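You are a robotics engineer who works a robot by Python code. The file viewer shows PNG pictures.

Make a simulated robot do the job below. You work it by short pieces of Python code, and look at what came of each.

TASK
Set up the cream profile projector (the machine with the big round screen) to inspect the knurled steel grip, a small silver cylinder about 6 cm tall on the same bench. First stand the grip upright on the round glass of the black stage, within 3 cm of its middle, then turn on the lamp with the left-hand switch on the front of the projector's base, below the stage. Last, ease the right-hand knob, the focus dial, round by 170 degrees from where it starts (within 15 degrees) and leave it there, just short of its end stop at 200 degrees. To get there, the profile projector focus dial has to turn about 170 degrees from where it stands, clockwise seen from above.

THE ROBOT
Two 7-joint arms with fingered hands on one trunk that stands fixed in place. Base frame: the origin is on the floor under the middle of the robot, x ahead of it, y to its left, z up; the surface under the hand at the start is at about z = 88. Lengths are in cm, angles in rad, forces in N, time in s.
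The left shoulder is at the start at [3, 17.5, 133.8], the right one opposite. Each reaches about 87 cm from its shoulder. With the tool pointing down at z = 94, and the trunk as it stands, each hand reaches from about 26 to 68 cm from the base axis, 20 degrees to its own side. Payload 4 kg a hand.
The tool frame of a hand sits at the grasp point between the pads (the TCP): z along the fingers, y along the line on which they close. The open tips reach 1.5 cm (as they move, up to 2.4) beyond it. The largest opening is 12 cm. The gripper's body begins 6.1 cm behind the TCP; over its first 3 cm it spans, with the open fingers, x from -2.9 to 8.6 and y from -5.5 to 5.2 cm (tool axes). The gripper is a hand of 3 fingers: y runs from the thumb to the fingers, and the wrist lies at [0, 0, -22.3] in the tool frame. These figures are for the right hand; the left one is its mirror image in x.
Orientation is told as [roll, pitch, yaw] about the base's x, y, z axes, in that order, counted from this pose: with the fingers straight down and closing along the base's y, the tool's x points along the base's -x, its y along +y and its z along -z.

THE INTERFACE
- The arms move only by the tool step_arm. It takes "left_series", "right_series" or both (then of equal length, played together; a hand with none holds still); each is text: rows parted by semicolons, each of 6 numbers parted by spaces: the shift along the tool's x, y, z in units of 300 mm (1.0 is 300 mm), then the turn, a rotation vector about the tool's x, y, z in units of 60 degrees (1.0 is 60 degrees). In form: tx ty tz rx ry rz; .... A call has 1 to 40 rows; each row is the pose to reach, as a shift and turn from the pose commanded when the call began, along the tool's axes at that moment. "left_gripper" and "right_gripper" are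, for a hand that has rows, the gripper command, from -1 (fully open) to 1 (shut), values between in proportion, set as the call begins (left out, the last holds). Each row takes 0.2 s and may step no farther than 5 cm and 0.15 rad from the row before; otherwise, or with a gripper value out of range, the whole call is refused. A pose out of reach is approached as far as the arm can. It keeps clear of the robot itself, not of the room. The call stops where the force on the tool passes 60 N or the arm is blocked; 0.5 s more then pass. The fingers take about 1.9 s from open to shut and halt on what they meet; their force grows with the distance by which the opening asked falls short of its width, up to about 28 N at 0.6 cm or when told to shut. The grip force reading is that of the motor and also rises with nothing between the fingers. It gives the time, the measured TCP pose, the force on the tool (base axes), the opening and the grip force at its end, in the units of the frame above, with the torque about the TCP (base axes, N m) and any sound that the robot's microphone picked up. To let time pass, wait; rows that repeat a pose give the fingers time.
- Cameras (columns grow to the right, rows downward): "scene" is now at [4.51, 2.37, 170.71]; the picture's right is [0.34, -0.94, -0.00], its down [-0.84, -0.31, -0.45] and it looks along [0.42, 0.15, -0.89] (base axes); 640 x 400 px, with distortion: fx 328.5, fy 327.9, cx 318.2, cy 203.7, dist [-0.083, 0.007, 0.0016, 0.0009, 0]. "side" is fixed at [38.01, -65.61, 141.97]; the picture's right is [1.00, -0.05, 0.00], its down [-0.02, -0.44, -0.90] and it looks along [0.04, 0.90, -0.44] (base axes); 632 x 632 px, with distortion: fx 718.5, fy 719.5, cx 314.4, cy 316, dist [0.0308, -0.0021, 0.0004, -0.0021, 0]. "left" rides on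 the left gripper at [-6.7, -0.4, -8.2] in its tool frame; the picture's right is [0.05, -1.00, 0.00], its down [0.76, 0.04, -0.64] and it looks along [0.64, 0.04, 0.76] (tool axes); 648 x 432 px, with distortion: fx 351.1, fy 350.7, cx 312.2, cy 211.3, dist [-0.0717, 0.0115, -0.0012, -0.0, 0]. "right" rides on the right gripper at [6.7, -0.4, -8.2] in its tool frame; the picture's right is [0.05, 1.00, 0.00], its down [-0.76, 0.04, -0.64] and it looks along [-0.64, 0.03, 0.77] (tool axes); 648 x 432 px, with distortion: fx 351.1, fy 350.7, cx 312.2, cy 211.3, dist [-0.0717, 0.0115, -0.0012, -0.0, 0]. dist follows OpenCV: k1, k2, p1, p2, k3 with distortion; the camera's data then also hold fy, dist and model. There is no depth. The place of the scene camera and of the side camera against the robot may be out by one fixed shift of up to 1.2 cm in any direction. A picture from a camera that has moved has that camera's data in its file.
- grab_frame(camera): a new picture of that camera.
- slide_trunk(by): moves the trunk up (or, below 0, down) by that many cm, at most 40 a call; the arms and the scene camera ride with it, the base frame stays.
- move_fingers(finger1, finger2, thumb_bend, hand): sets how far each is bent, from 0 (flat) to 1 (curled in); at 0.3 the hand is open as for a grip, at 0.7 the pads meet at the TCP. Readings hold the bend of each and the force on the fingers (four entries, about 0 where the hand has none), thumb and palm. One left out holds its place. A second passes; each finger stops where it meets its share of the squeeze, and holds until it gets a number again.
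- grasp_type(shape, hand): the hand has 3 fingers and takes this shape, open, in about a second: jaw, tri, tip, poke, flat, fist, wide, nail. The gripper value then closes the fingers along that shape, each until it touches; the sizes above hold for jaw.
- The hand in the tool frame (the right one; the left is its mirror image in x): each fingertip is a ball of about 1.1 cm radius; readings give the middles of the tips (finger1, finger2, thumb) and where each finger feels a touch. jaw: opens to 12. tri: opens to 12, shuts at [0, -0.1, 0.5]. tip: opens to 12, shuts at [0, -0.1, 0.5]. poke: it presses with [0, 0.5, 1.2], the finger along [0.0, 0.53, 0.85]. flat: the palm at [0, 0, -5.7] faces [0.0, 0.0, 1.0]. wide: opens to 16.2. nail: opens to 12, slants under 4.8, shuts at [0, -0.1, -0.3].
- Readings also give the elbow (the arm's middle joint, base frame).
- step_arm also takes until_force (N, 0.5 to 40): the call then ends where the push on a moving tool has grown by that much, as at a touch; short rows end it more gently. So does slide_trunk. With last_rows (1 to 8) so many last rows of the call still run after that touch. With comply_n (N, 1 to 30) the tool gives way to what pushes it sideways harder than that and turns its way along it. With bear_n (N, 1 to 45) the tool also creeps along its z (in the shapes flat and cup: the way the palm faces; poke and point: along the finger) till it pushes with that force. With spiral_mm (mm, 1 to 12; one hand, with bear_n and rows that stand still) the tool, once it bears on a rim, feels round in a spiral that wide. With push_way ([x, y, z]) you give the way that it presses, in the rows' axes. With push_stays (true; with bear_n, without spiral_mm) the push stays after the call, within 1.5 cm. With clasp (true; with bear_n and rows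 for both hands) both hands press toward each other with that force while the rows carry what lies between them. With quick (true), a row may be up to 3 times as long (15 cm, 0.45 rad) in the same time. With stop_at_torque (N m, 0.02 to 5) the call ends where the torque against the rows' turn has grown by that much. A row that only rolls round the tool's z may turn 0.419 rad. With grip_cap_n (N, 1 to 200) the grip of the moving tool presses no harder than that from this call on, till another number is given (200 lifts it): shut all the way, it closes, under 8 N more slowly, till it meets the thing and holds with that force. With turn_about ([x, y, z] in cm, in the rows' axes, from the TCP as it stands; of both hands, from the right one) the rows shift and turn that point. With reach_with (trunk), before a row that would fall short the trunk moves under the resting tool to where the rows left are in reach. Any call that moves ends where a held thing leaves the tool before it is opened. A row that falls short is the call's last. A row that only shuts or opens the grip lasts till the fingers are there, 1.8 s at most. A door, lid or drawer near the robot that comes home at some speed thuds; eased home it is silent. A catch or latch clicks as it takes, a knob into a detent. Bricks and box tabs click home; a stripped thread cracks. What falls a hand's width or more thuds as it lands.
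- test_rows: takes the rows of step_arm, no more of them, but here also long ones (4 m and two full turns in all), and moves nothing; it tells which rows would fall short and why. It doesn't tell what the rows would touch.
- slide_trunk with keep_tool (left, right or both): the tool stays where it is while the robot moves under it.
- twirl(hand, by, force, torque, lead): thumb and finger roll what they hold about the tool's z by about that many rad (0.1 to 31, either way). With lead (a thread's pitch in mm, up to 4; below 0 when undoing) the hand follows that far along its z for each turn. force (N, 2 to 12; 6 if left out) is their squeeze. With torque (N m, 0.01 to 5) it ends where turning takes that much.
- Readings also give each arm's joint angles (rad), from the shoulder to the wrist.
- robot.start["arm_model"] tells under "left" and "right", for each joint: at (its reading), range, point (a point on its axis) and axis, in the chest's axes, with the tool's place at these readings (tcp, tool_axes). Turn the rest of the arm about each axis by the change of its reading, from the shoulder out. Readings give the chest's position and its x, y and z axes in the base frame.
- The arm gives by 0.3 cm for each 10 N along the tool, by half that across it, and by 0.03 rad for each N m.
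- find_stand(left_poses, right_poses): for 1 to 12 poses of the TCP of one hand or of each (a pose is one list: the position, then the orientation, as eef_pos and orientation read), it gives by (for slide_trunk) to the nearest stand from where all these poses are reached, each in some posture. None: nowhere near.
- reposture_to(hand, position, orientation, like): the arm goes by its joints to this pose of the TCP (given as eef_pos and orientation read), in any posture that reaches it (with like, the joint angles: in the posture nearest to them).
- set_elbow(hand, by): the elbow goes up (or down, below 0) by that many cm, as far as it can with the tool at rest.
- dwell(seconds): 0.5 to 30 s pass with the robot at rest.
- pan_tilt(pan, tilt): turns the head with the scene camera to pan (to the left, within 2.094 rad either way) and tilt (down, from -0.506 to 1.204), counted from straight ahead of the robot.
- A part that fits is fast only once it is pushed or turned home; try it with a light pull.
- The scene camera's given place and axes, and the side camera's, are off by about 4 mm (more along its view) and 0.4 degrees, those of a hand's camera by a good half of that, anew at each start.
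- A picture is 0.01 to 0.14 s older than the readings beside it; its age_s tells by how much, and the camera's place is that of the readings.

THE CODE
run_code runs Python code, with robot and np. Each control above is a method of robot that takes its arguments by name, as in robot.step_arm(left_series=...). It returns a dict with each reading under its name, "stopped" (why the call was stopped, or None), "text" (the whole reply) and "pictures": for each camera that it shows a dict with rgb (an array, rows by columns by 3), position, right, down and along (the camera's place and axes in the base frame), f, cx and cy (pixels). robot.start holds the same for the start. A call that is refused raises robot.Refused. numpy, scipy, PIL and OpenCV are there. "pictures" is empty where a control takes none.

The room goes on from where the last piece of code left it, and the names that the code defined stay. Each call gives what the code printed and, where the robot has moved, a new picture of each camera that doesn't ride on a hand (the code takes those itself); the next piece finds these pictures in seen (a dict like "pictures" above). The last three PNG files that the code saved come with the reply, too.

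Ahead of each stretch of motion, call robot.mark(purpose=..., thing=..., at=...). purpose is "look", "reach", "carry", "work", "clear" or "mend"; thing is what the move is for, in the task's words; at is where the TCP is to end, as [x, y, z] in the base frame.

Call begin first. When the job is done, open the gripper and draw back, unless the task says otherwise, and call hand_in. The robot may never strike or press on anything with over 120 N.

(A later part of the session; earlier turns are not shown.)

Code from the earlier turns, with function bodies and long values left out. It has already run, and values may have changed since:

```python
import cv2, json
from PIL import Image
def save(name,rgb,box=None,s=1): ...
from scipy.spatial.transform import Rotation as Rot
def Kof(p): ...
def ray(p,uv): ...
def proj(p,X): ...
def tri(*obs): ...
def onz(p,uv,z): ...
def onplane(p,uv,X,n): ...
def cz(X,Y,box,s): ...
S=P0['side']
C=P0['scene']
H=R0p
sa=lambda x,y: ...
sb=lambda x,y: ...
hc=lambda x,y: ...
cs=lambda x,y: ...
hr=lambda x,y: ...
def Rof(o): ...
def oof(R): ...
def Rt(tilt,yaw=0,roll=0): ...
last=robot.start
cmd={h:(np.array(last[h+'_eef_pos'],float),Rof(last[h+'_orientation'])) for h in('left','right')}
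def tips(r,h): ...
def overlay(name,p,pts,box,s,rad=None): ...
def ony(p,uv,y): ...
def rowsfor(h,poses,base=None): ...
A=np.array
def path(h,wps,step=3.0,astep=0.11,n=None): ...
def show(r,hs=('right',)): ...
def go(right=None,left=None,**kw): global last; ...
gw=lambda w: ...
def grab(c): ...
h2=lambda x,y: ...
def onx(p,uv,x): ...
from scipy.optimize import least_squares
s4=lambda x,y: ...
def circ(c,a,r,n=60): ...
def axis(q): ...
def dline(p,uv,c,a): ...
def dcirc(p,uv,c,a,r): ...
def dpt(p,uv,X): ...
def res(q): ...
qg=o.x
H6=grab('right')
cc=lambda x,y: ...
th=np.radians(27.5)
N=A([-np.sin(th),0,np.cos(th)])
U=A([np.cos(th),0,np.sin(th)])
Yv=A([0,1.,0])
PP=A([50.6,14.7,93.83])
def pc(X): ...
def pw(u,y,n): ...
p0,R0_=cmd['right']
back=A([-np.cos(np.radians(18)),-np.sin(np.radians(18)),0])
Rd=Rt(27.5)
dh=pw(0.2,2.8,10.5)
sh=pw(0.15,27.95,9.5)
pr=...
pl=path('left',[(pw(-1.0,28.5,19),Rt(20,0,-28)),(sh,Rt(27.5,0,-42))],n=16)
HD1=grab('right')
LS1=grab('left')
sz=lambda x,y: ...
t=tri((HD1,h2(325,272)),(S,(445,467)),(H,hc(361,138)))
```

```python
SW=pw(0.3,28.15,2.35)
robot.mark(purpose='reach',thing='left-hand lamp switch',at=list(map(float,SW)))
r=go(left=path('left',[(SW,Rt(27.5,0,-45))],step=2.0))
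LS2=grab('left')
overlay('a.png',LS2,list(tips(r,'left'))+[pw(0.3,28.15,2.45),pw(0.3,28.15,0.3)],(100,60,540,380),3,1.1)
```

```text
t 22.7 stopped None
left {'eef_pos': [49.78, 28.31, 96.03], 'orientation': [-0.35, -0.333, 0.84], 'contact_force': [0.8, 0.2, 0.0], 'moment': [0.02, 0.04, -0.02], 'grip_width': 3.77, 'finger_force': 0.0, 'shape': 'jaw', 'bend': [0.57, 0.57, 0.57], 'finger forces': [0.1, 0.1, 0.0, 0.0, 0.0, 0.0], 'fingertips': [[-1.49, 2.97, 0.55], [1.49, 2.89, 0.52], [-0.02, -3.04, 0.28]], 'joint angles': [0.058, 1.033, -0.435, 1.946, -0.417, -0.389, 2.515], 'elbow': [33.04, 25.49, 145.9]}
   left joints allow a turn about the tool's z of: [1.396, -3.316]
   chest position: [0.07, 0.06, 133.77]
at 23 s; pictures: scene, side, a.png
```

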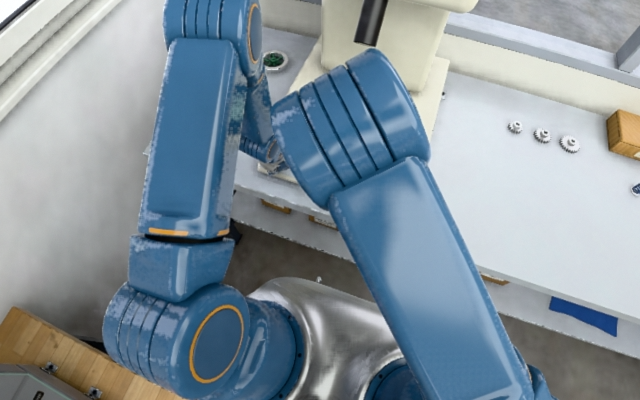

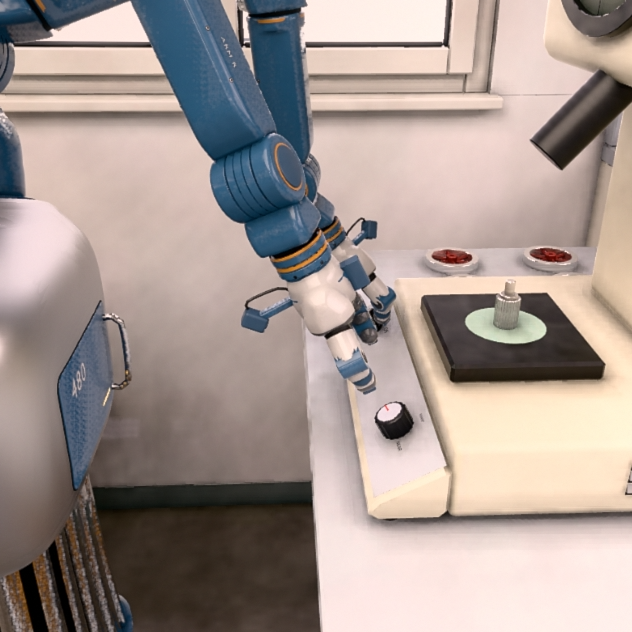

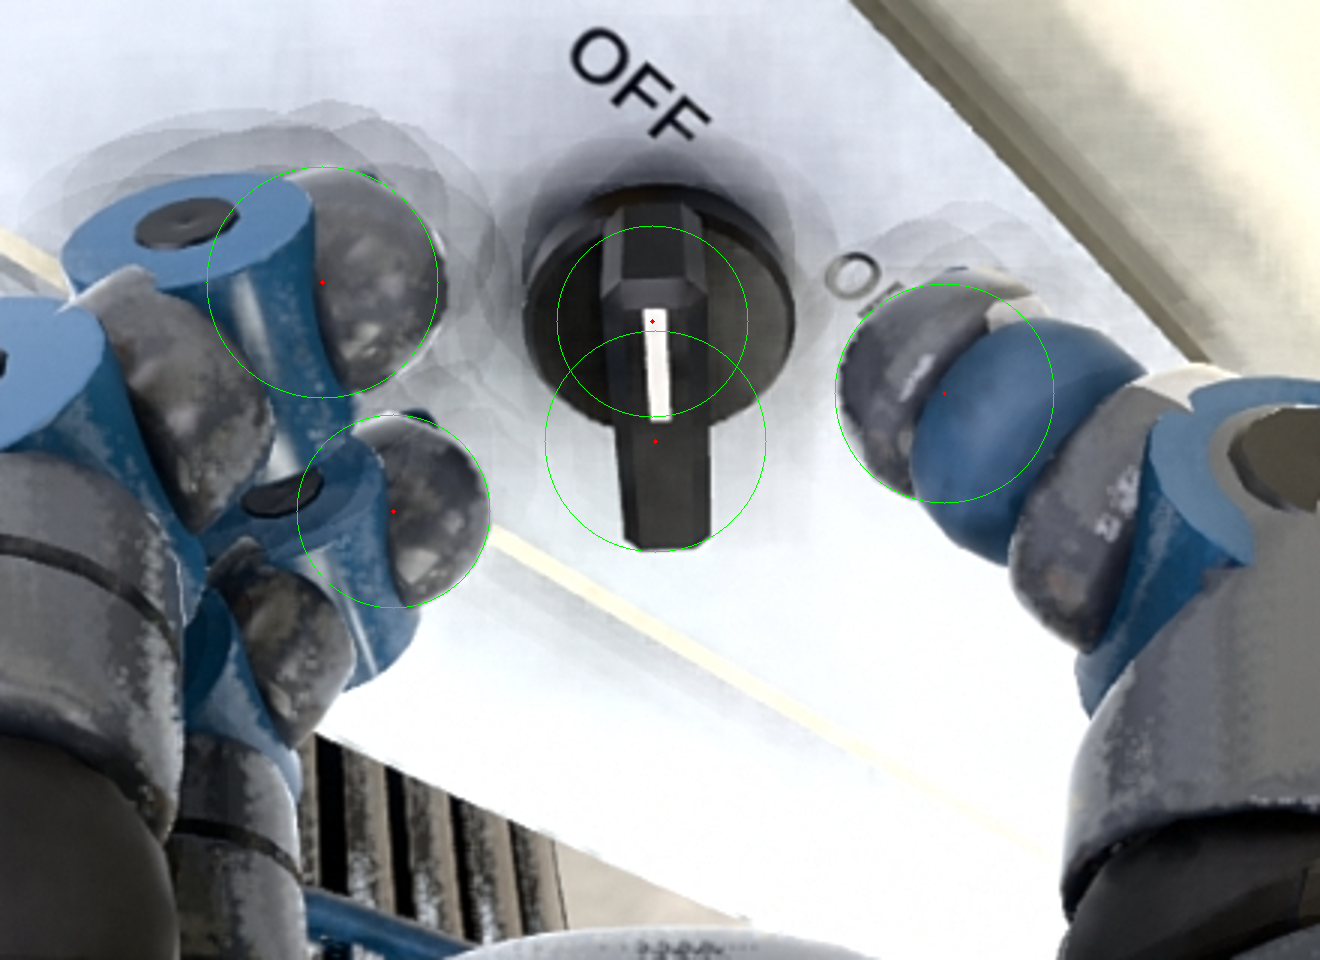

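```python
l1=lambda x,y:cz(x,y,(265,0),7); l2=lambda x,y:cz(x,y,(100,60),3)
a_,e1=tri((LS1,l1(345,685)),(LS2,l2(661,421)));b_,e2=tri((LS1,l1(323,477)),(LS2,l2(654,310)));c_,e3=tri((LS1,l1(372,950)),(LS2,l2(668,551)))
print(pc(a_),pc(b_),pc(c_),e1,e2,e3, 'TCP',pc(A(last['left_eef_pos'])))
robot.mark(purpose='work',thing='left-hand lamp switch',at=list(map(float,SW)))
r=go(left=[cmd['left']]*3,left_gripper=1,grip_cap_n=14)
LS3=grab('left');save('a.png',LS3['rgb'],(100,60,540,380),2.5)
```

```text
[ 0.5  28.27  2.42] [ 1.49 29.26  2.62] [-0.96 26.84  2.18] [0.01, 0.01] [0.01, 0.01] [0.02, 0.02] TCP [ 0.29 28.31  2.33]
t 25.5 stopped None
left {'eef_pos': [49.95, 28.26, 95.94], 'orientation': [-0.345, -0.329, 0.837], 'contact_force': [0.3, 0.7, -3.4], 'mean force': [-0.22, 0.24, -0.12], 'moment': [0.03, 0.05, -0.01], 'grip_width': 0.48, 'finger_force': 14.2, 'shape': 'jaw', 'bend': [0.66, 0.66, 0.68], 'finger forces': [6.6, 6.8, 0.0, 0.0, 11.0, 0.0], 'fingertips': [[-1.46, 1.26, 0.74], [1.53, 1.33, 0.65], [0.02, -1.52, 0.32]], 'touch': [[-1.52, 0.39, 0.69], [1.52, 0.53, 0.87], [-0.04, -0.59, 0.3]], 'joint angles': [0.054, 1.033, -0.435, 1.944, -0.415, -0.382, 2.513], 'elbow': [33.04, 25.49, 145.9]}
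   left joints allow a turn about the tool's z of: [1.396, -3.316]
   chest position: [0.14, 0.03, 133.68]
at 25 s; pictures: scene, side, a.png
```

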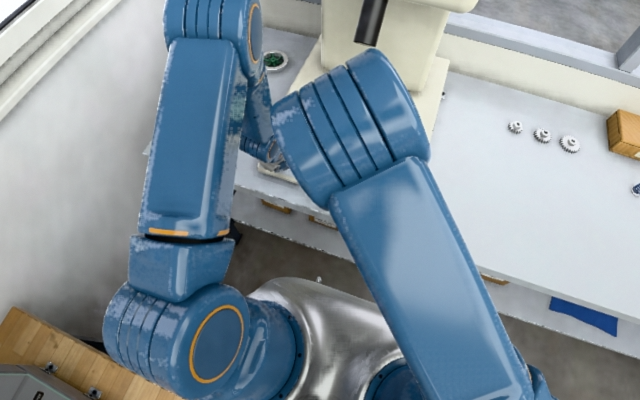

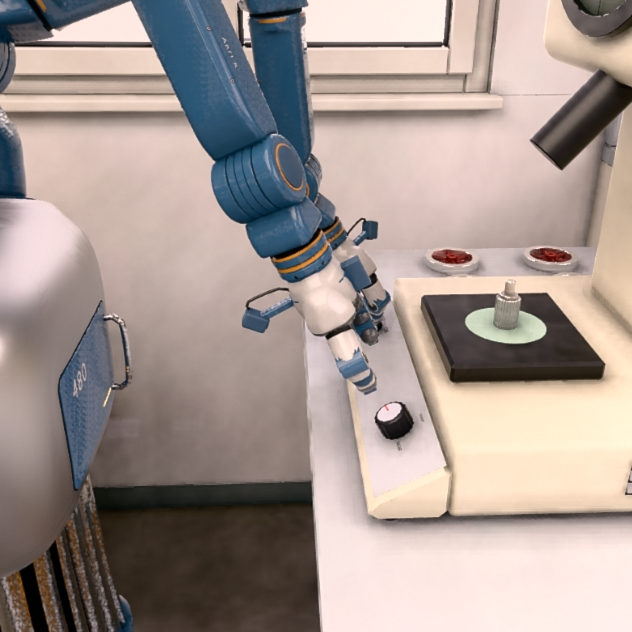

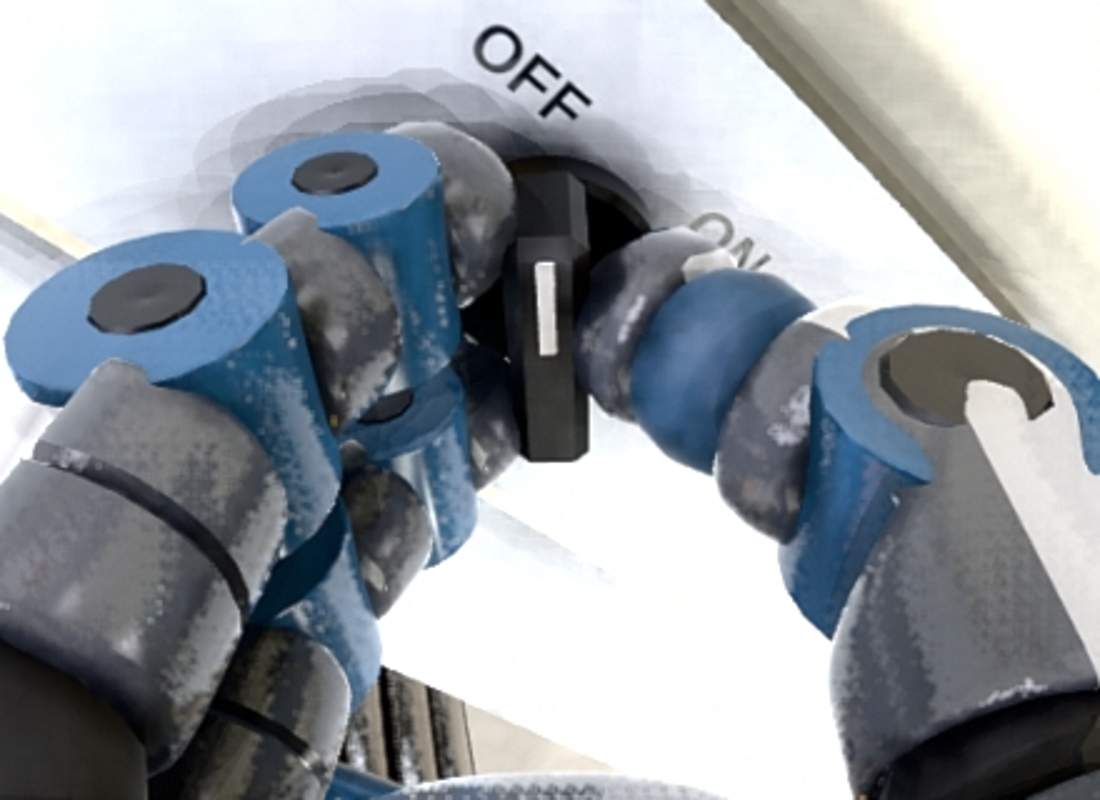

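```python
angs=[3,9,17,26,35,44,53,62,70,77,83,87,90]
r=go(left=[(SW,Rt(27.5,0,-45+a)) for a in angs],stop_at_torque=0.5)
LS4=grab('left');save('a.png',LS4['rgb'],s=2)
```

```text
t 28.3 stopped None
left {'eef_pos': [50.01, 27.85, 96.04], 'orientation': [0.354, -0.332, -0.852], 'contact_force': [3.5, -2.3, 0.6], 'moment': [0.02, 0.01, 0.07], 'grip_width': 0.57, 'finger_force': 13.4, 'shape': 'jaw', 'bend': [0.67, 0.72, 0.67], 'finger forces': [5.5, 5.3, 0.0, 0.0, 12.5, 0.0], 'fingertips': [[-1.46, 1.09, 0.7], [1.5, 1.17, 0.67], [-0.01, -1.66, 0.32]], 'touch': [[-1.51, 0.4, 0.74], [1.47, 0.37, 0.62], [0.04, -0.75, 0.31]], 'joint angles': [-0.264, 1.257, -0.841, 1.944, -0.761, -0.62, 1.607], 'elbow': [35.13, 15.25, 143.8]}
   left joints allow a turn about the tool's z of: [0.0, -4.887]
   chest position: [0.21, -0.04, 133.9]
   heard: click
at 28 s; pictures: scene, side, a.png
```

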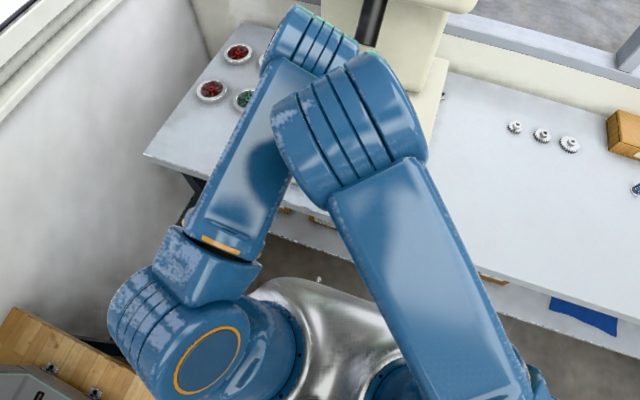

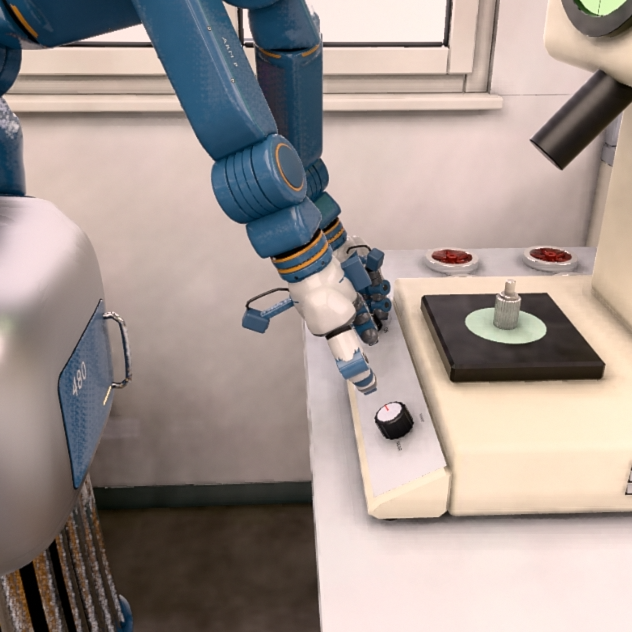

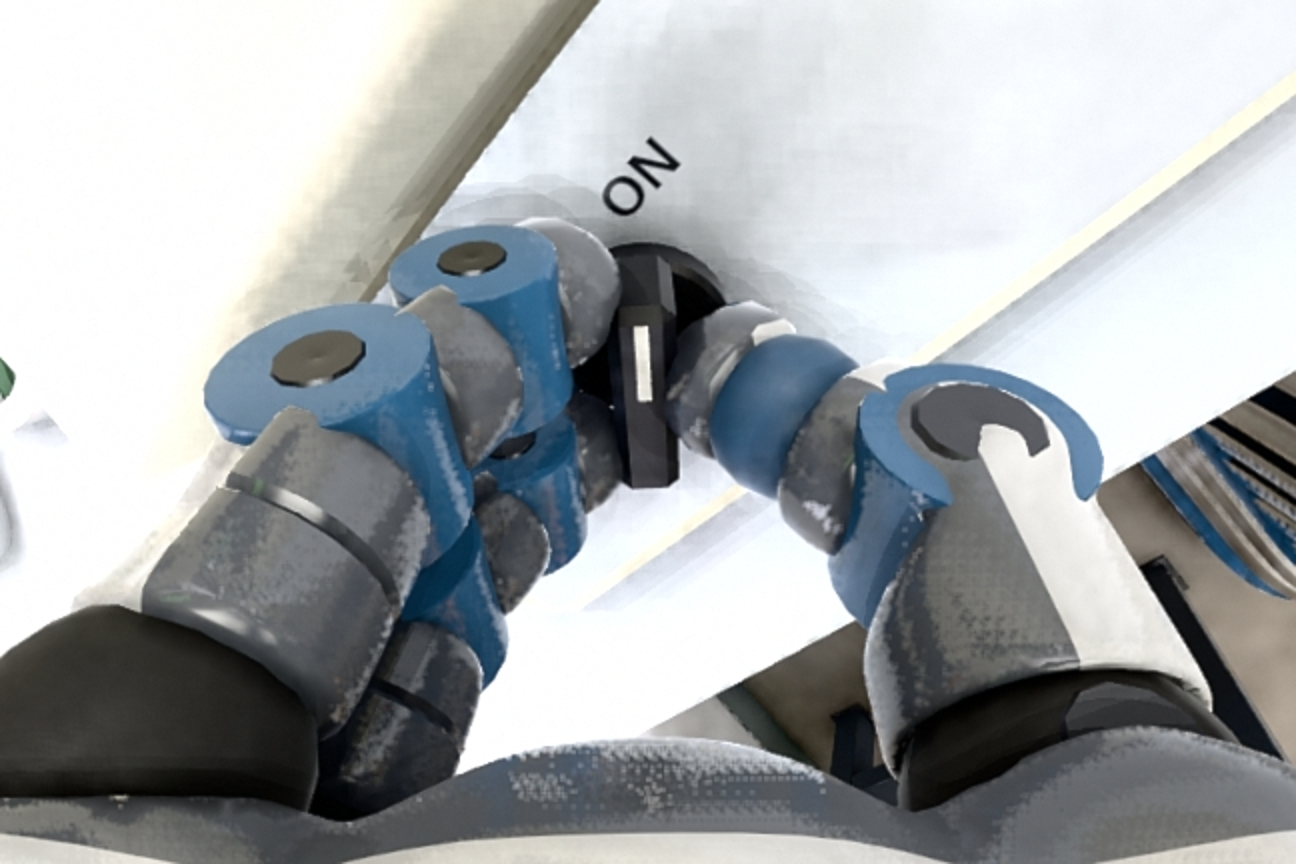

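```python
LP=A([40,37,118.])
robot.mark(purpose='clear',thing='left-hand lamp switch',at=list(map(float,LP)))
r=go(left=[cmd['left']],left_gripper=gw(3.0))
pl=path('left',[(SW+3.5*N,Rt(27.5,0,44)),(SW+9*N+A([0,3.5,0]),Rt(24,0,15)),(LP,Rt(10,0,-10))],step=3,astep=0.13)
t=robot.test_rows(left_series=rowsfor('left',pl))['text'];print(t)
if t.startswith('every'):
    r=go(left=pl)
S7=grab('side');save('a.png',S7['rgb'],(330,260,570,460),4)
HD2=grab('right')
```

```text
t 31.3 stopped None
left {'eef_pos': [49.9, 27.86, 95.91], 'orientation': [0.354, -0.33, -0.848], 'contact_force': [0.3, 0.2, -0.2], 'mean force': [0.31, -0.06, -0.17], 'moment': [-0.02, 0.03, 0.0], 'grip_width': 2.87, 'finger_force': 0.0, 'shape': 'jaw', 'bend': [0.6, 0.6, 0.6], 'finger forces': [0.0, 0.0, 0.1, 0.0, 0.1, 0.0], 'fingertips': [[-1.42, 2.49, 0.5], [1.51, 2.49, 0.61], [0.04, -2.71, 0.29]], 'joint angles': [-0.262, 1.26, -0.838, 1.939, -0.757, -0.613, 1.609], 'elbow': [35.15, 14.51, 143.31]}
   left joints allow a turn about the tool's z of: [0.0, -4.887]
   chest position: [0.04, -0.04, 133.86]
every row is in reach
left fingertips at the last pose, as now bent (base frame): [[41.1, 39.7, 117.8], [38.2, 39.2, 117.2], [40.5, 34.3, 117.8]]
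t 34.7 stopped None
left {'eef_pos': [39.94, 36.9, 118.1], 'orientation': [-0.029, -0.171, 0.17], 'contact_force': [0.7, -0.6, 0.1], 'moment': [0.02, 0.0, 0.03], 'grip_width': 2.87, 'finger_force': 0.1, 'shape': 'jaw', 'bend': [0.6, 0.6, 0.6], 'finger forces': [0.0, 0.0, 0.0, 0.0, 0.1, 0.0], 'fingertips': [[-1.42, 2.49, 0.5], [1.51, 2.49, 0.61], [0.04, -2.71, 0.29]], 'joint angles': [0.714, 0.276, 0.298, 2.07, -0.606, 0.574, 1.745], 'elbow': [13.43, 34.79, 160.67]}
   left joints allow a turn about the tool's z of: [5.236, -2.443]
   chest position: [-0.0, -0.09, 133.9]
at 35 s; pictures: scene, side, a.png
```

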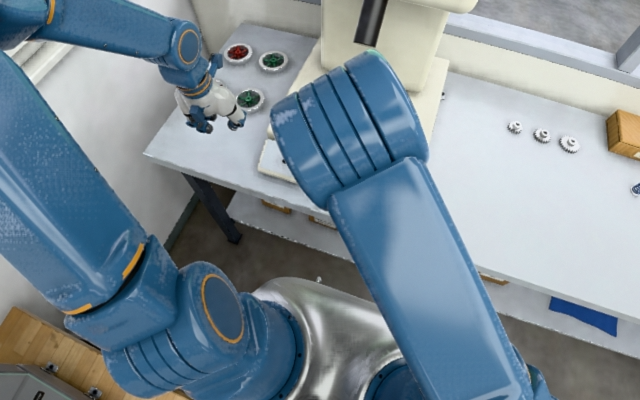

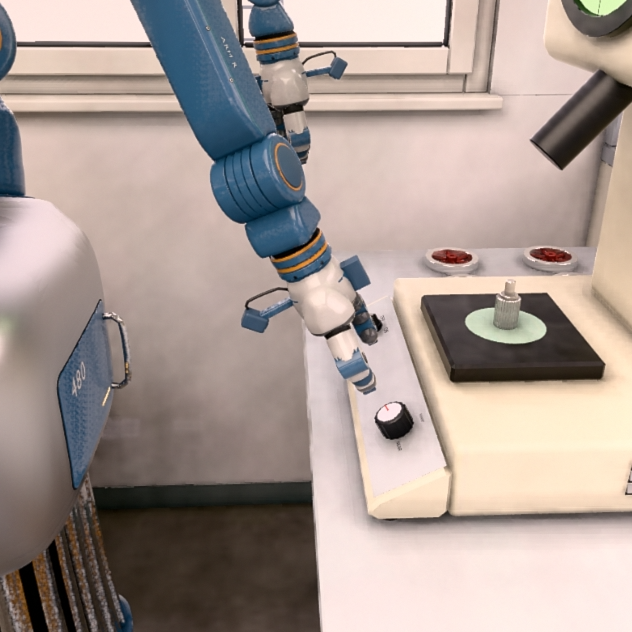

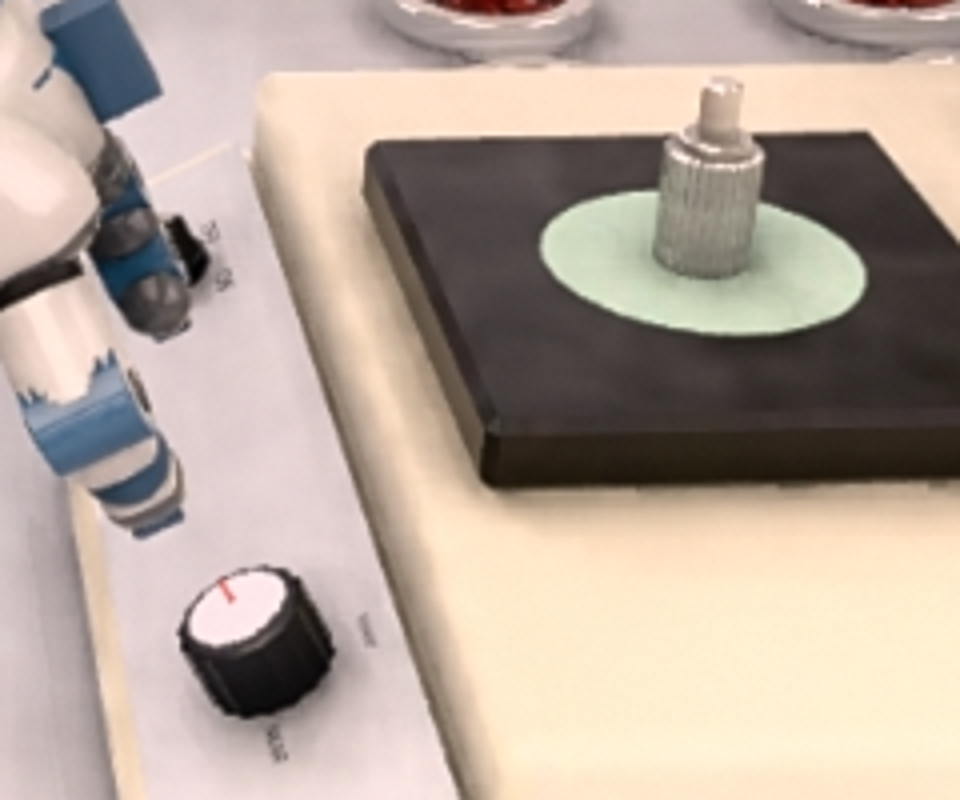

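```python
def up(p,box,s): return np.array(Image.fromarray(p['rgb']).crop(box).resize(((box[2]-box[0])*s,(box[3]-box[1])*s),Image.BICUBIC)).astype(float)
def disc(p,box,seed,thr=120,s=8):
    im=up(p,box,s);m=(im[...,0]>thr).astype(np.uint8)
    n,lab=cv2.connectedComponents(m);l=lab[int((seed[1]-box[1]+.5)*s),int((seed[0]-box[0]+.5)*s)]
    c=max(cv2.findContours((lab==l).astype(np.uint8),cv2.RETR_EXTERNAL,cv2.CHAIN_APPROX_NONE)[0],key=len)[:,0,:]
    c=c[::max(1,len(c)//40)]
    return [(box[0]+(x+.5)/s-.5,box[1]+(y+.5)/s-.5) for x,y in c]
def red(p,box,s=8):
    im=up(p,box,s);w=im[...,0]-(im[...,1]+im[...,2])/2
    m=w>(np.median(w)+w.max())/2
    ys,xs=np.nonzero(m);return [(box[0]+(x+.5)/s-.5,box[1]+(y+.5)/s-.5) for x,y in zip(xs[::7],ys[::7])]
dS=disc(S7,(370,395,420,445),(390,414),150);dH=disc(HD2,(270,35,370,140),(312,95),130)
def res2(q):
    c=q[:3];n=A([-np.sin(q[3]),q[4],np.cos(q[3])]);n/=np.linalg.norm(n)
    Ss=dict(S7);Ss['position']=S7['position']+q[6:9]
    return np.r_[[dcirc(Ss,u,c,n,q[5]) for u in dS],[dcirc(HD2,u,c,n,q[5]) for u in dH],(q[6:9]-qg[5:8])*.5]
o=least_squares(res2,[49.5,2.9,96.1,.48,0,1.5,0,0,0]);print(pc(o.x[:3]),np.degrees(o.x[3:5]),o.x[5:],np.std(o.fun))
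KC=o.x[:3]
def markang(p,box,c=None):
    c=KC if c is None else c
    Q=A([pc(onplane(p,u,c,N)) for u in red(p,box)])[:,:2]
    m=Q.mean(0)-pc(c)[:2];v=np.linalg.svd(Q-Q.mean(0),full_matrices=False)[2][0];v*=np.sign(v@m)
    return np.degrees(np.arctan2(-m[1],m[0])),np.degrees(np.arctan2(-v[1],v[0]))
print('start angle cw from up-slope',markang(HD2,(270,35,370,140)),markang(S7,(375,398,405,425)))
hb=lambda x,y:cz(x,y,(235,25),7)
print([np.linalg.norm(onplane(HD1,hb(*u),KC-.1*N,N)-KC) for u in[(870,457),(303,412),(610,748),(550,193)]])
for rr in (0,):
    print(robot.test_rows(right_series=rowsfor('right',[(KC-.15*N,Rt(27.5,0,a)) for a in range(0,181,10)]))['text'])
```

```text
[ 1.23  2.85 -0.42] [ 15.35 -59.23] [ 2.49  1.7   1.32 -1.94] 0.6710353916509755
start angle cw from up-slope (np.float64(-100.92039878142816), np.float64(-99.85825126436508)) (np.float64(-108.34967666923319), np.float64(-99.63922097960584))
[np.float64(2.487264726051482), np.float64(2.145509617665888), np.float64(2.214425581755265), np.float64(2.39490101600687)]
every row is in reach
right fingertips at the last pose, as now bent (base frame): [[53.5, -1.5, 94.1], [50.8, -1.4, 92.8], [52.1, 7.4, 93.6]]
at 35 s; pictures: scene, side
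```

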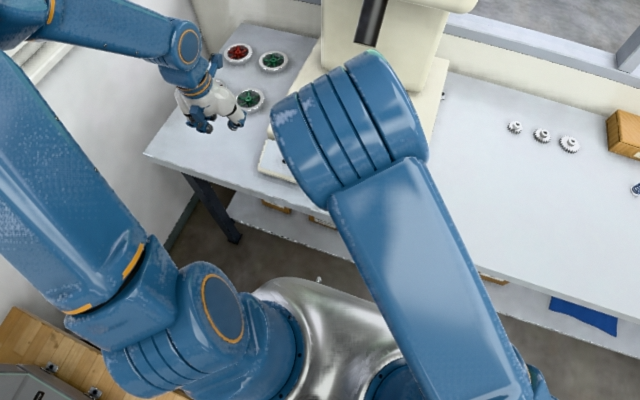

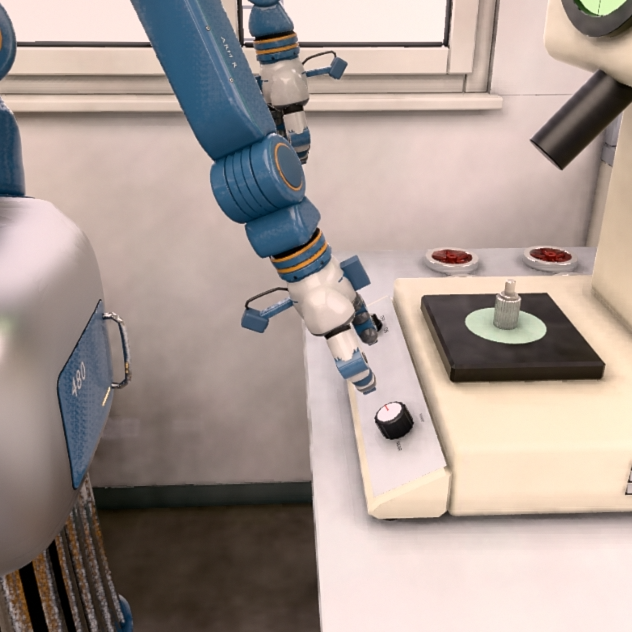

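```python
print(A(dS).min(0),A(dS).max(0),A(dH).min(0),A(dH).max(0))
dS=[sa(*u) for u in[(313,818),(322,790),(345,762),(380,742),(415,735),(447,742),(461,765),(452,795),(425,825),(390,843),(350,850),(322,840)]]
S7_=S7;S7=S
o=least_squares(res2,[49.5,2.9,96.1,.48,0,1.5,0,0,0]);print(pc(o.x[:3]),np.degrees(o.x[3:5]),o.x[5:],np.std(o.fun))
S7=S7_
KC=o.x[:3]
print('start angle cw from up-slope',markang(HD2,(270,35,370,140)))
print([np.linalg.norm(onplane(HD1,hb(*u),KC-.1*N,N)-KC) for u in[(870,457),(303,412),(610,748),(550,193)]])
overlay('a.png',HD2,list(tips(last,'right'))+[KC],(60,30,560,330),2.5,1.1)
```

```text
[369.56 394.56] [419.44 444.44] [286.19  64.44] [348.44 124.69]
[0.1  2.9  2.29] [26.81 -3.52] [ 1.5  -0.06 -0.12 -0.27] 0.021407825313599853
start angle cw from up-slope (np.float64(-99.64474896582999), np.float64(-99.85825126436505))
[np.float64(1.9963439887484218), np.float64(1.9535566616386468), np.float64(1.921308563769548), np.float64(2.02146554256267)]
at 35 s; pictures: a.png
```

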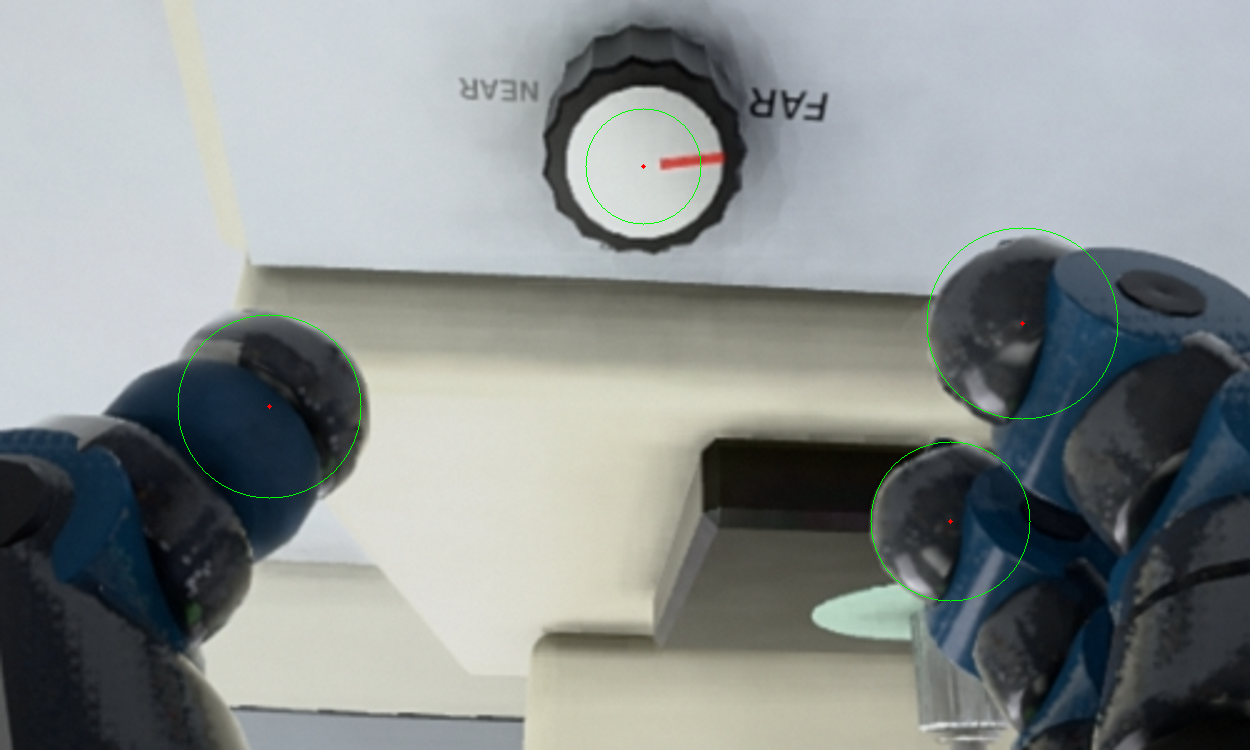

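```python
camT=dict(HD2);Rm=Rof(last['right_orientation']);pm=A(last['right_eef_pos'])
camT.update(position=Rm.T@(HD2['position']-pm),right=Rm.T@HD2['right'],down=Rm.T@HD2['down'],along=Rm.T@HD2['along'])
for x in(2.5,2.8):
    print(x,'open 6.4',[onx(camT,h2(*u),x) for u in[(1048,293),(1135,320),(1000,258),(1090,275),(1217,415)]])
    print(x,'open 2.2',[onx(camT,hr(*u),x) for u in[(638,203),(702,220),(610,178),(675,188),(771,282),(858,310)]])
for uv in[(394,290),(395,282),(398,278),(393.5,297)]:print(uv,ony(S,uv,36.3))
print('stage foot',*[onx(HD1,h2(*u),56.8) for u in[(700,411),(700,468),(700,484)]])
print('face foot',onplane(HD1,h2(640,285),PP-.28*N,N), onplane(LS1,h2(800,85),PP-.2*N,N))
save('a.png',S['rgb'],(420,420,520,525),9)
save('b.png',S['rgb'],(375,265,435,325),14)
```

```text
2.5 open 6.4 [array([ 2.5 ,  5.12, -0.4 ]), array([ 2.5 ,  6.01, -0.96]), array([2.5 , 4.88, 0.53]), array([2.5 , 6.03, 0.2 ]), array([ 2.5 ,  5.84, -2.82])]
2.5 open 2.2 [array([ 2.5 ,  2.59, -0.13]), array([ 2.5 ,  3.55, -0.6 ]), array([2.5, 2.3, 0.8]), array([2.5 , 3.45, 0.55]), array([ 2.5 ,  3.98, -2.29]), array([ 2.5 ,  4.98, -2.85])]
2.8 open 6.4 [array([ 2.8 ,  4.71, -0.98]), array([ 2.8 ,  5.53, -1.49]), array([ 2.8 ,  4.48, -0.12]), array([ 2.8 ,  5.55, -0.42]), array([ 2.8 ,  5.37, -3.21])]
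2.8 open 2.2 [array([ 2.8 ,  2.36, -0.72]), array([ 2.8 ,  3.25, -1.16]), array([2.8 , 2.09, 0.14]), array([ 2.8 ,  3.16, -0.1 ]), array([ 2.8 ,  3.64, -2.72]), array([ 2.8 ,  4.58, -3.24])]
(394, 290) [55.13 36.3  96.47]
(395, 282) [55.22 36.3  97.83]
(398, 278) [55.65 36.3  98.49]
(393.5, 297) [55.11 36.3  95.27]
stage foot [56.8   5.44 98.35] [ 56.8    5.41 100.28] [ 56.8   5.4 100.8]
face foot [54.24  3.31 95.41] [54.64 26.16 95.71]
at 35 s; pictures: a.png, b.png
```

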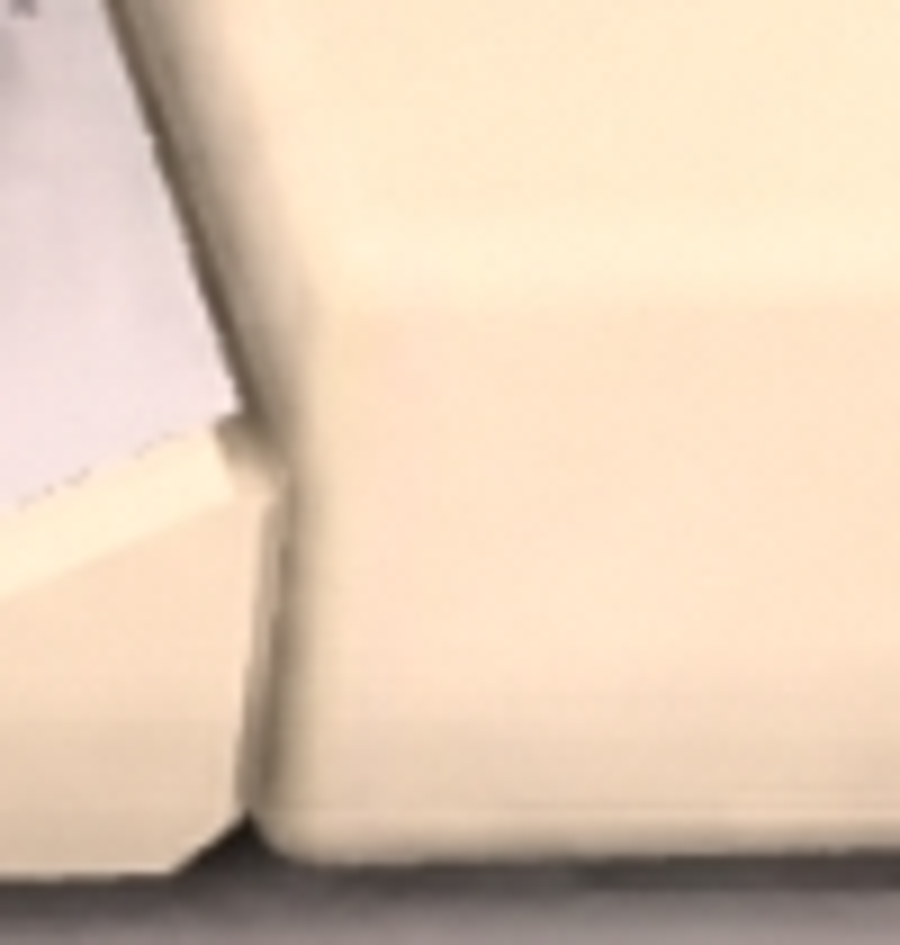

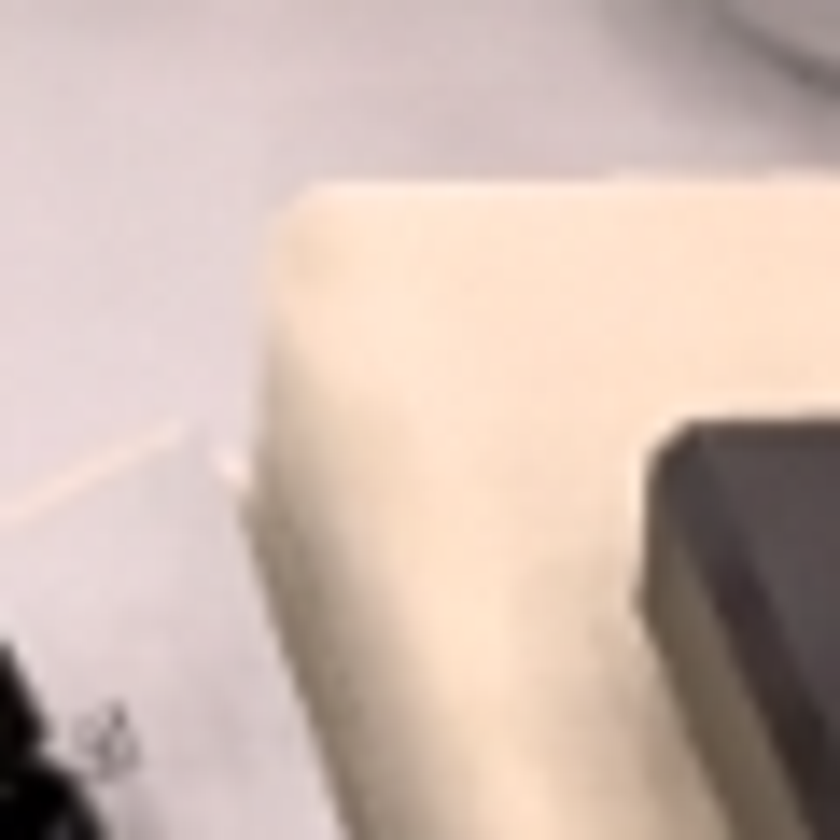

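```python
Dx=Rot.from_euler('x',np.radians(-3)).as_matrix()
KD=pw(0.08,2.92,2.1)
robot.mark(purpose='reach',thing='focus dial',at=list(map(float,KD)))
r=go(right=path('right',[(KD,Rt(27.5)@Dx)],step=2.2))
HD3=grab('right')
dH3=disc(HD3,(240,130,400,290),(305,205),130)
def res3(q):
    return np.r_[[dcirc(HD2,u,q[:3],N,q[3]) for u in dH],[dcirc(HD3,u,q[:3],N,q[3]) for u in dH3]]
o=least_squares(res3,np.r_[KC,1.5]);print(pc(o.x[:3]),o.x[3],np.std(o.fun),'TCP',pc(A(r['right_eef_pos'])))
overlay('a.png',HD3,list(tips(last,'right'))+[KC],(100,60,540,380),2.5,1.1)
```

```text
t 36.4 stopped None
right {'eef_pos': [49.75, 2.79, 95.71], 'orientation': [0.054, -0.48, -0.004], 'contact_force': [-0.2, -0.1, -0.7], 'moment': [-0.02, 0.0, 0.01], 'grip_width': 6.47, 'finger_force': 0.1, 'shape': 'jaw', 'bend': [0.49, 0.48, 0.48], 'finger forces': [0.0, 0.0, 0.1, 0.0, 0.0, 0.0], 'fingertips': [[1.53, 4.28, 0.45], [-1.6, 4.33, 0.39], [0.01, -4.53, 0.25]], 'joint angles': [-0.899, 1.473, -0.67, 1.815, -0.466, -0.278, -0.342], 'elbow': [25.56, 5.66, 142.87]}
   right joints allow a turn about the tool's z of: [6.283, -1.745]
   chest position: [-0.02, -0.07, 133.9]
[-0.28  2.76  3.24] 1.2949641666254 0.22637197293896047 TCP [0.11 2.79 2.06]
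at 36 s; pictures: scene, side, a.png
```

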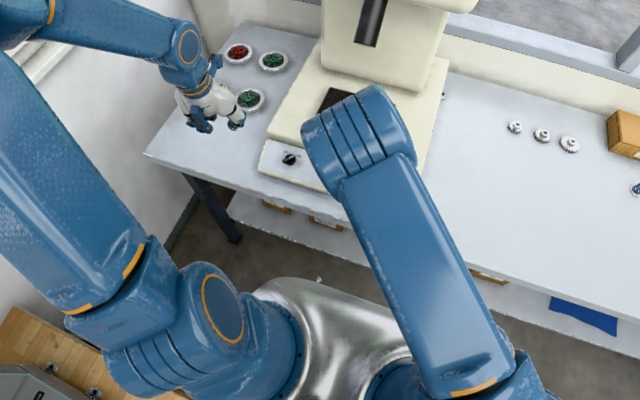

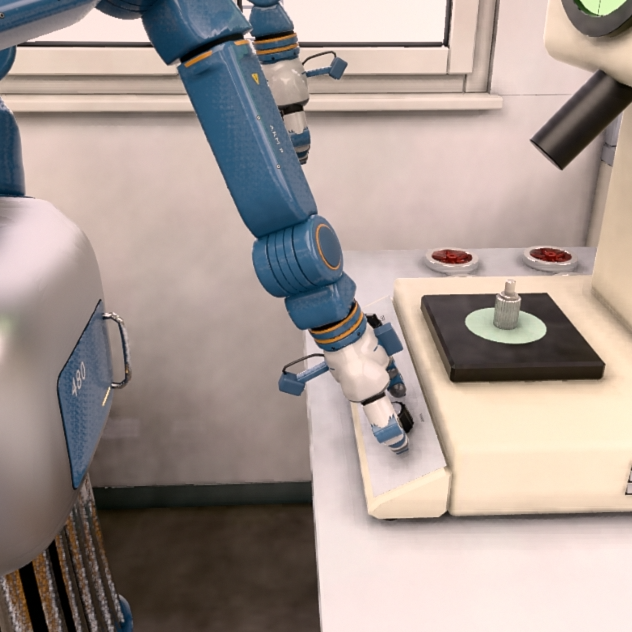

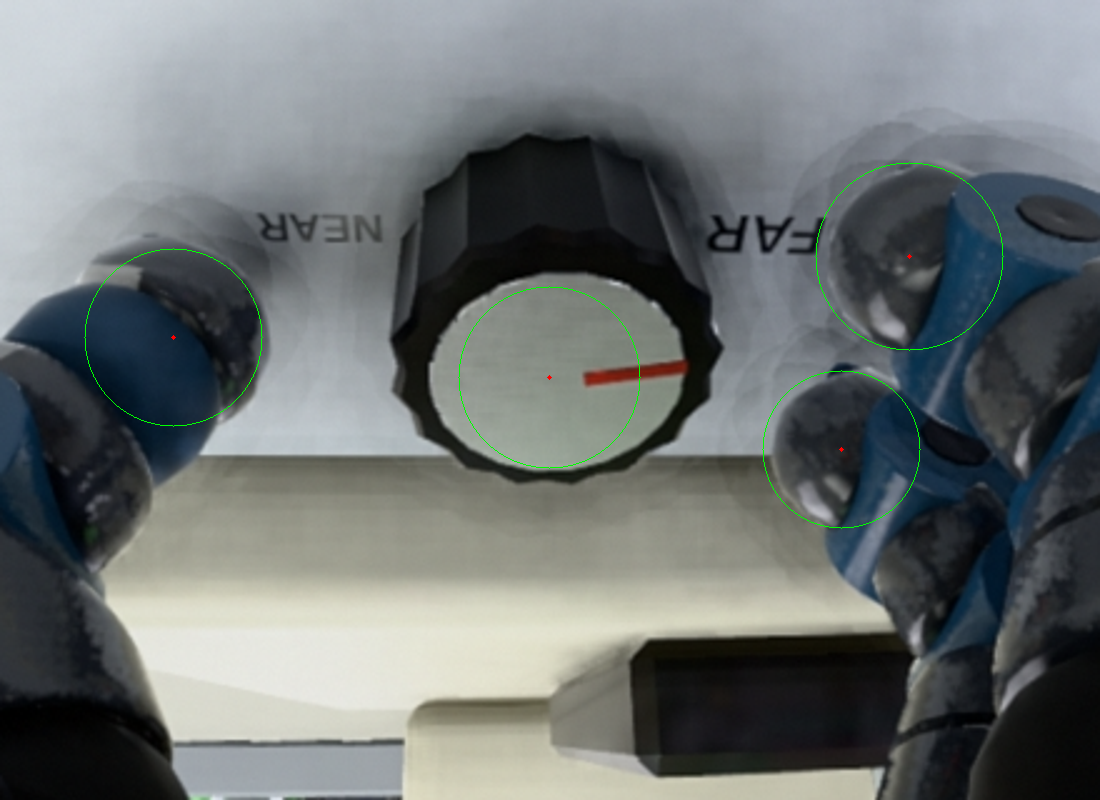

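```python
dH3=disc(HD3,(240,130,400,290),(305,205),80)
o=least_squares(res3,np.r_[KC,1.5]);print(pc(o.x[:3]),o.x[3],np.std(o.fun))
if np.std(o.fun)<0.06: KC=o.x[:3]
k=pc(KC);KD=pw(k[0],k[1]-0.03,2.1)
robot.mark(purpose='work',thing='focus dial',at=list(map(float,KD)))
r=go(right=[(KD,Rt(27.5)@Dx)],right_gripper=1,grip_cap_n=16)
HD4=grab('right');save('a.png',HD4['rgb'],(100,60,540,380),2.5)
print(markang(HD4,(250,150,400,270)))
```

```text
[-0.    2.93  2.5 ] 1.4851581343016205 0.03096440511867777
t 38.3 stopped None
right {'eef_pos': [49.79, 2.76, 95.61], 'orientation': [0.053, -0.48, -0.005], 'contact_force': [-0.8, -1.9, 0.6], 'moment': [0.03, 0.0, 0.0], 'grip_width': 3.16, 'finger_force': 15.6, 'shape': 'jaw', 'bend': [0.6, 0.59, 0.6], 'finger forces': [3.1, 2.3, 0.0, 0.0, 6.7, 0.0], 'fingertips': [[1.49, 2.6, 0.53], [-1.54, 2.65, 0.36], [0.0, -2.75, 0.27]], 'touch': [[1.18, 1.76, 0.45], [-1.05, 1.95, 0.4], [-0.1, -1.77, 0.43]], 'joint angles': [-0.901, 1.475, -0.672, 1.817, -0.464, -0.279, -0.342], 'elbow': [25.56, 5.66, 142.87]}
   right joints allow a turn about the tool's z of: [6.283, -1.745]
   chest position: [-0.0, -0.08, 133.9]
(np.float64(-99.07505053497921), np.float64(-100.34659071586074))
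at 38 s; pictures: scene, side, a.png
```

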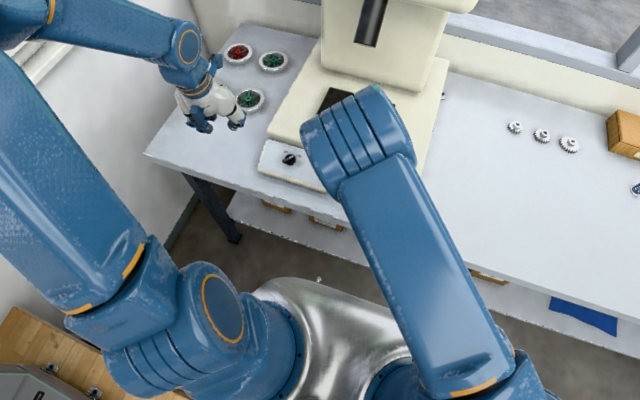

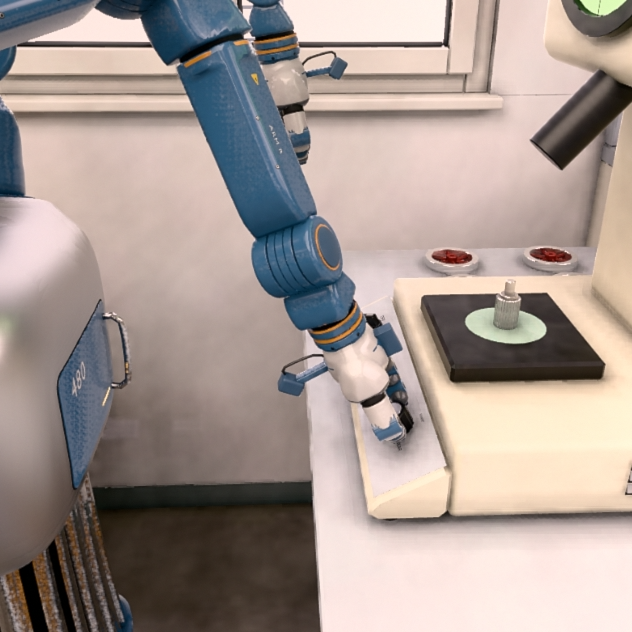

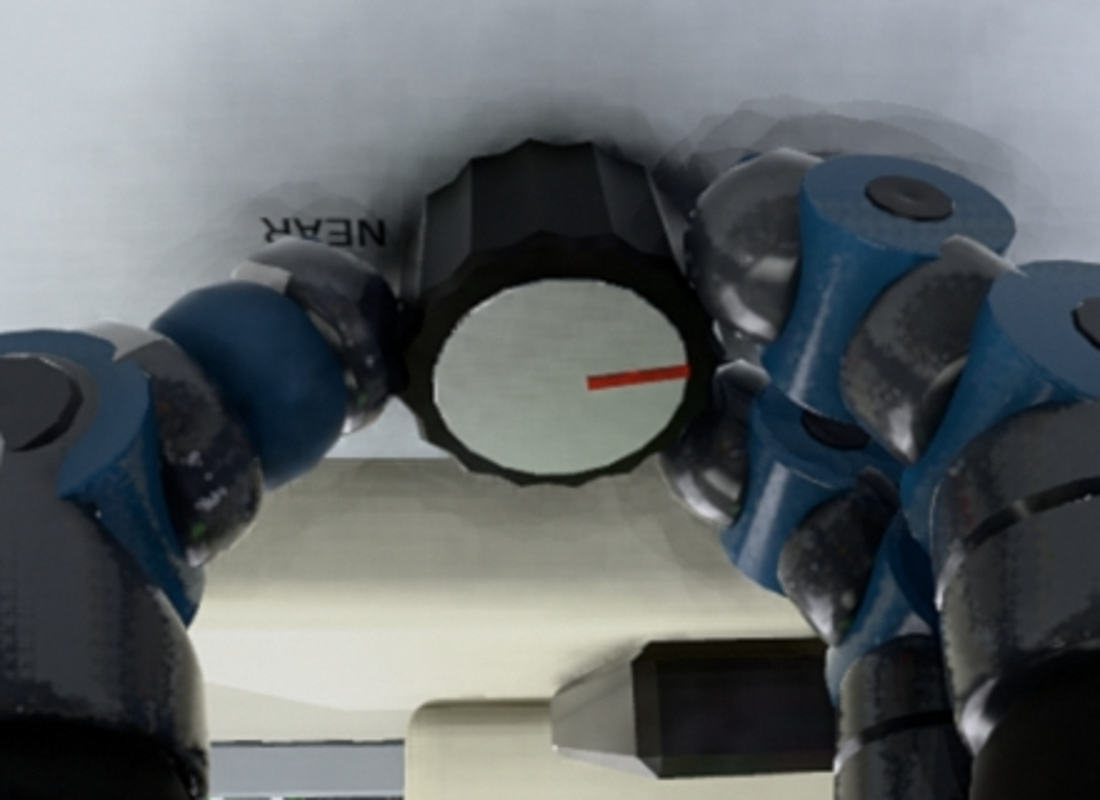

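```python
piv=KD+0.13*Yv
R_0=Rt(27.5)@Dx
def dialpose(a):
    Q=Rot.from_rotvec(-N*np.radians(a)).as_matrix()
    return (piv+Q@(KD-piv),Q@R_0)
n=27;k_=np.arange(n);w=np.minimum(1,np.minimum((k_+.5)/4,(n-k_-.4)/4));angs=np.cumsum(w)/w.sum()*170
ps=[dialpose(a) for a in angs]
t=robot.test_rows(right_series=rowsfor('right',ps))['text'];print(t)
if t.startswith('every'):
    r=go(right=ps,stop_at_torque=0.6)
HD5=grab('right');save('a.png',HD5['rgb'],s=2)
print(markang(HD5,(250,150,400,270)))
```

```text
every row is in reach
right fingertips at the last pose, as now bent (base frame): [[51.5, 0.8, 96.2], [48.8, 0.2, 94.9], [49.4, 5.8, 95.0]]
t 44.1 stopped None
right {'eef_pos': [49.78, 3.27, 95.64], 'orientation': [0.137, 0.474, -2.95], 'contact_force': [4.1, 0.8, 1.2], 'moment': [0.03, -0.05, 0.05], 'grip_width': 3.12, 'finger_force': 16.1, 'shape': 'jaw', 'bend': [0.61, 0.6, 0.6], 'finger forces': [8.6, 6.8, 0.0, 0.0, 15.2, 0.1], 'fingertips': [[1.65, 2.49, 0.42], [-1.44, 2.56, 0.43], [0.07, -2.52, 0.37]], 'touch': [[1.13, 1.75, 0.39], [-1.13, 1.9, 0.36], [-0.09, -1.72, 0.29]], 'joint angles': [-0.679, 1.354, -0.349, 1.765, 1.009, -0.3, 0.946], 'elbow': [29.68, -0.02, 144.26]}
   right joints allow a turn about the tool's z of: [3.316, -5.061]
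   chest position: [0.03, -0.05, 133.91]
(np.float64(59.06243322791567), np.float64(68.63928301468702))
at 44 s; pictures: scene, side, a.png
```

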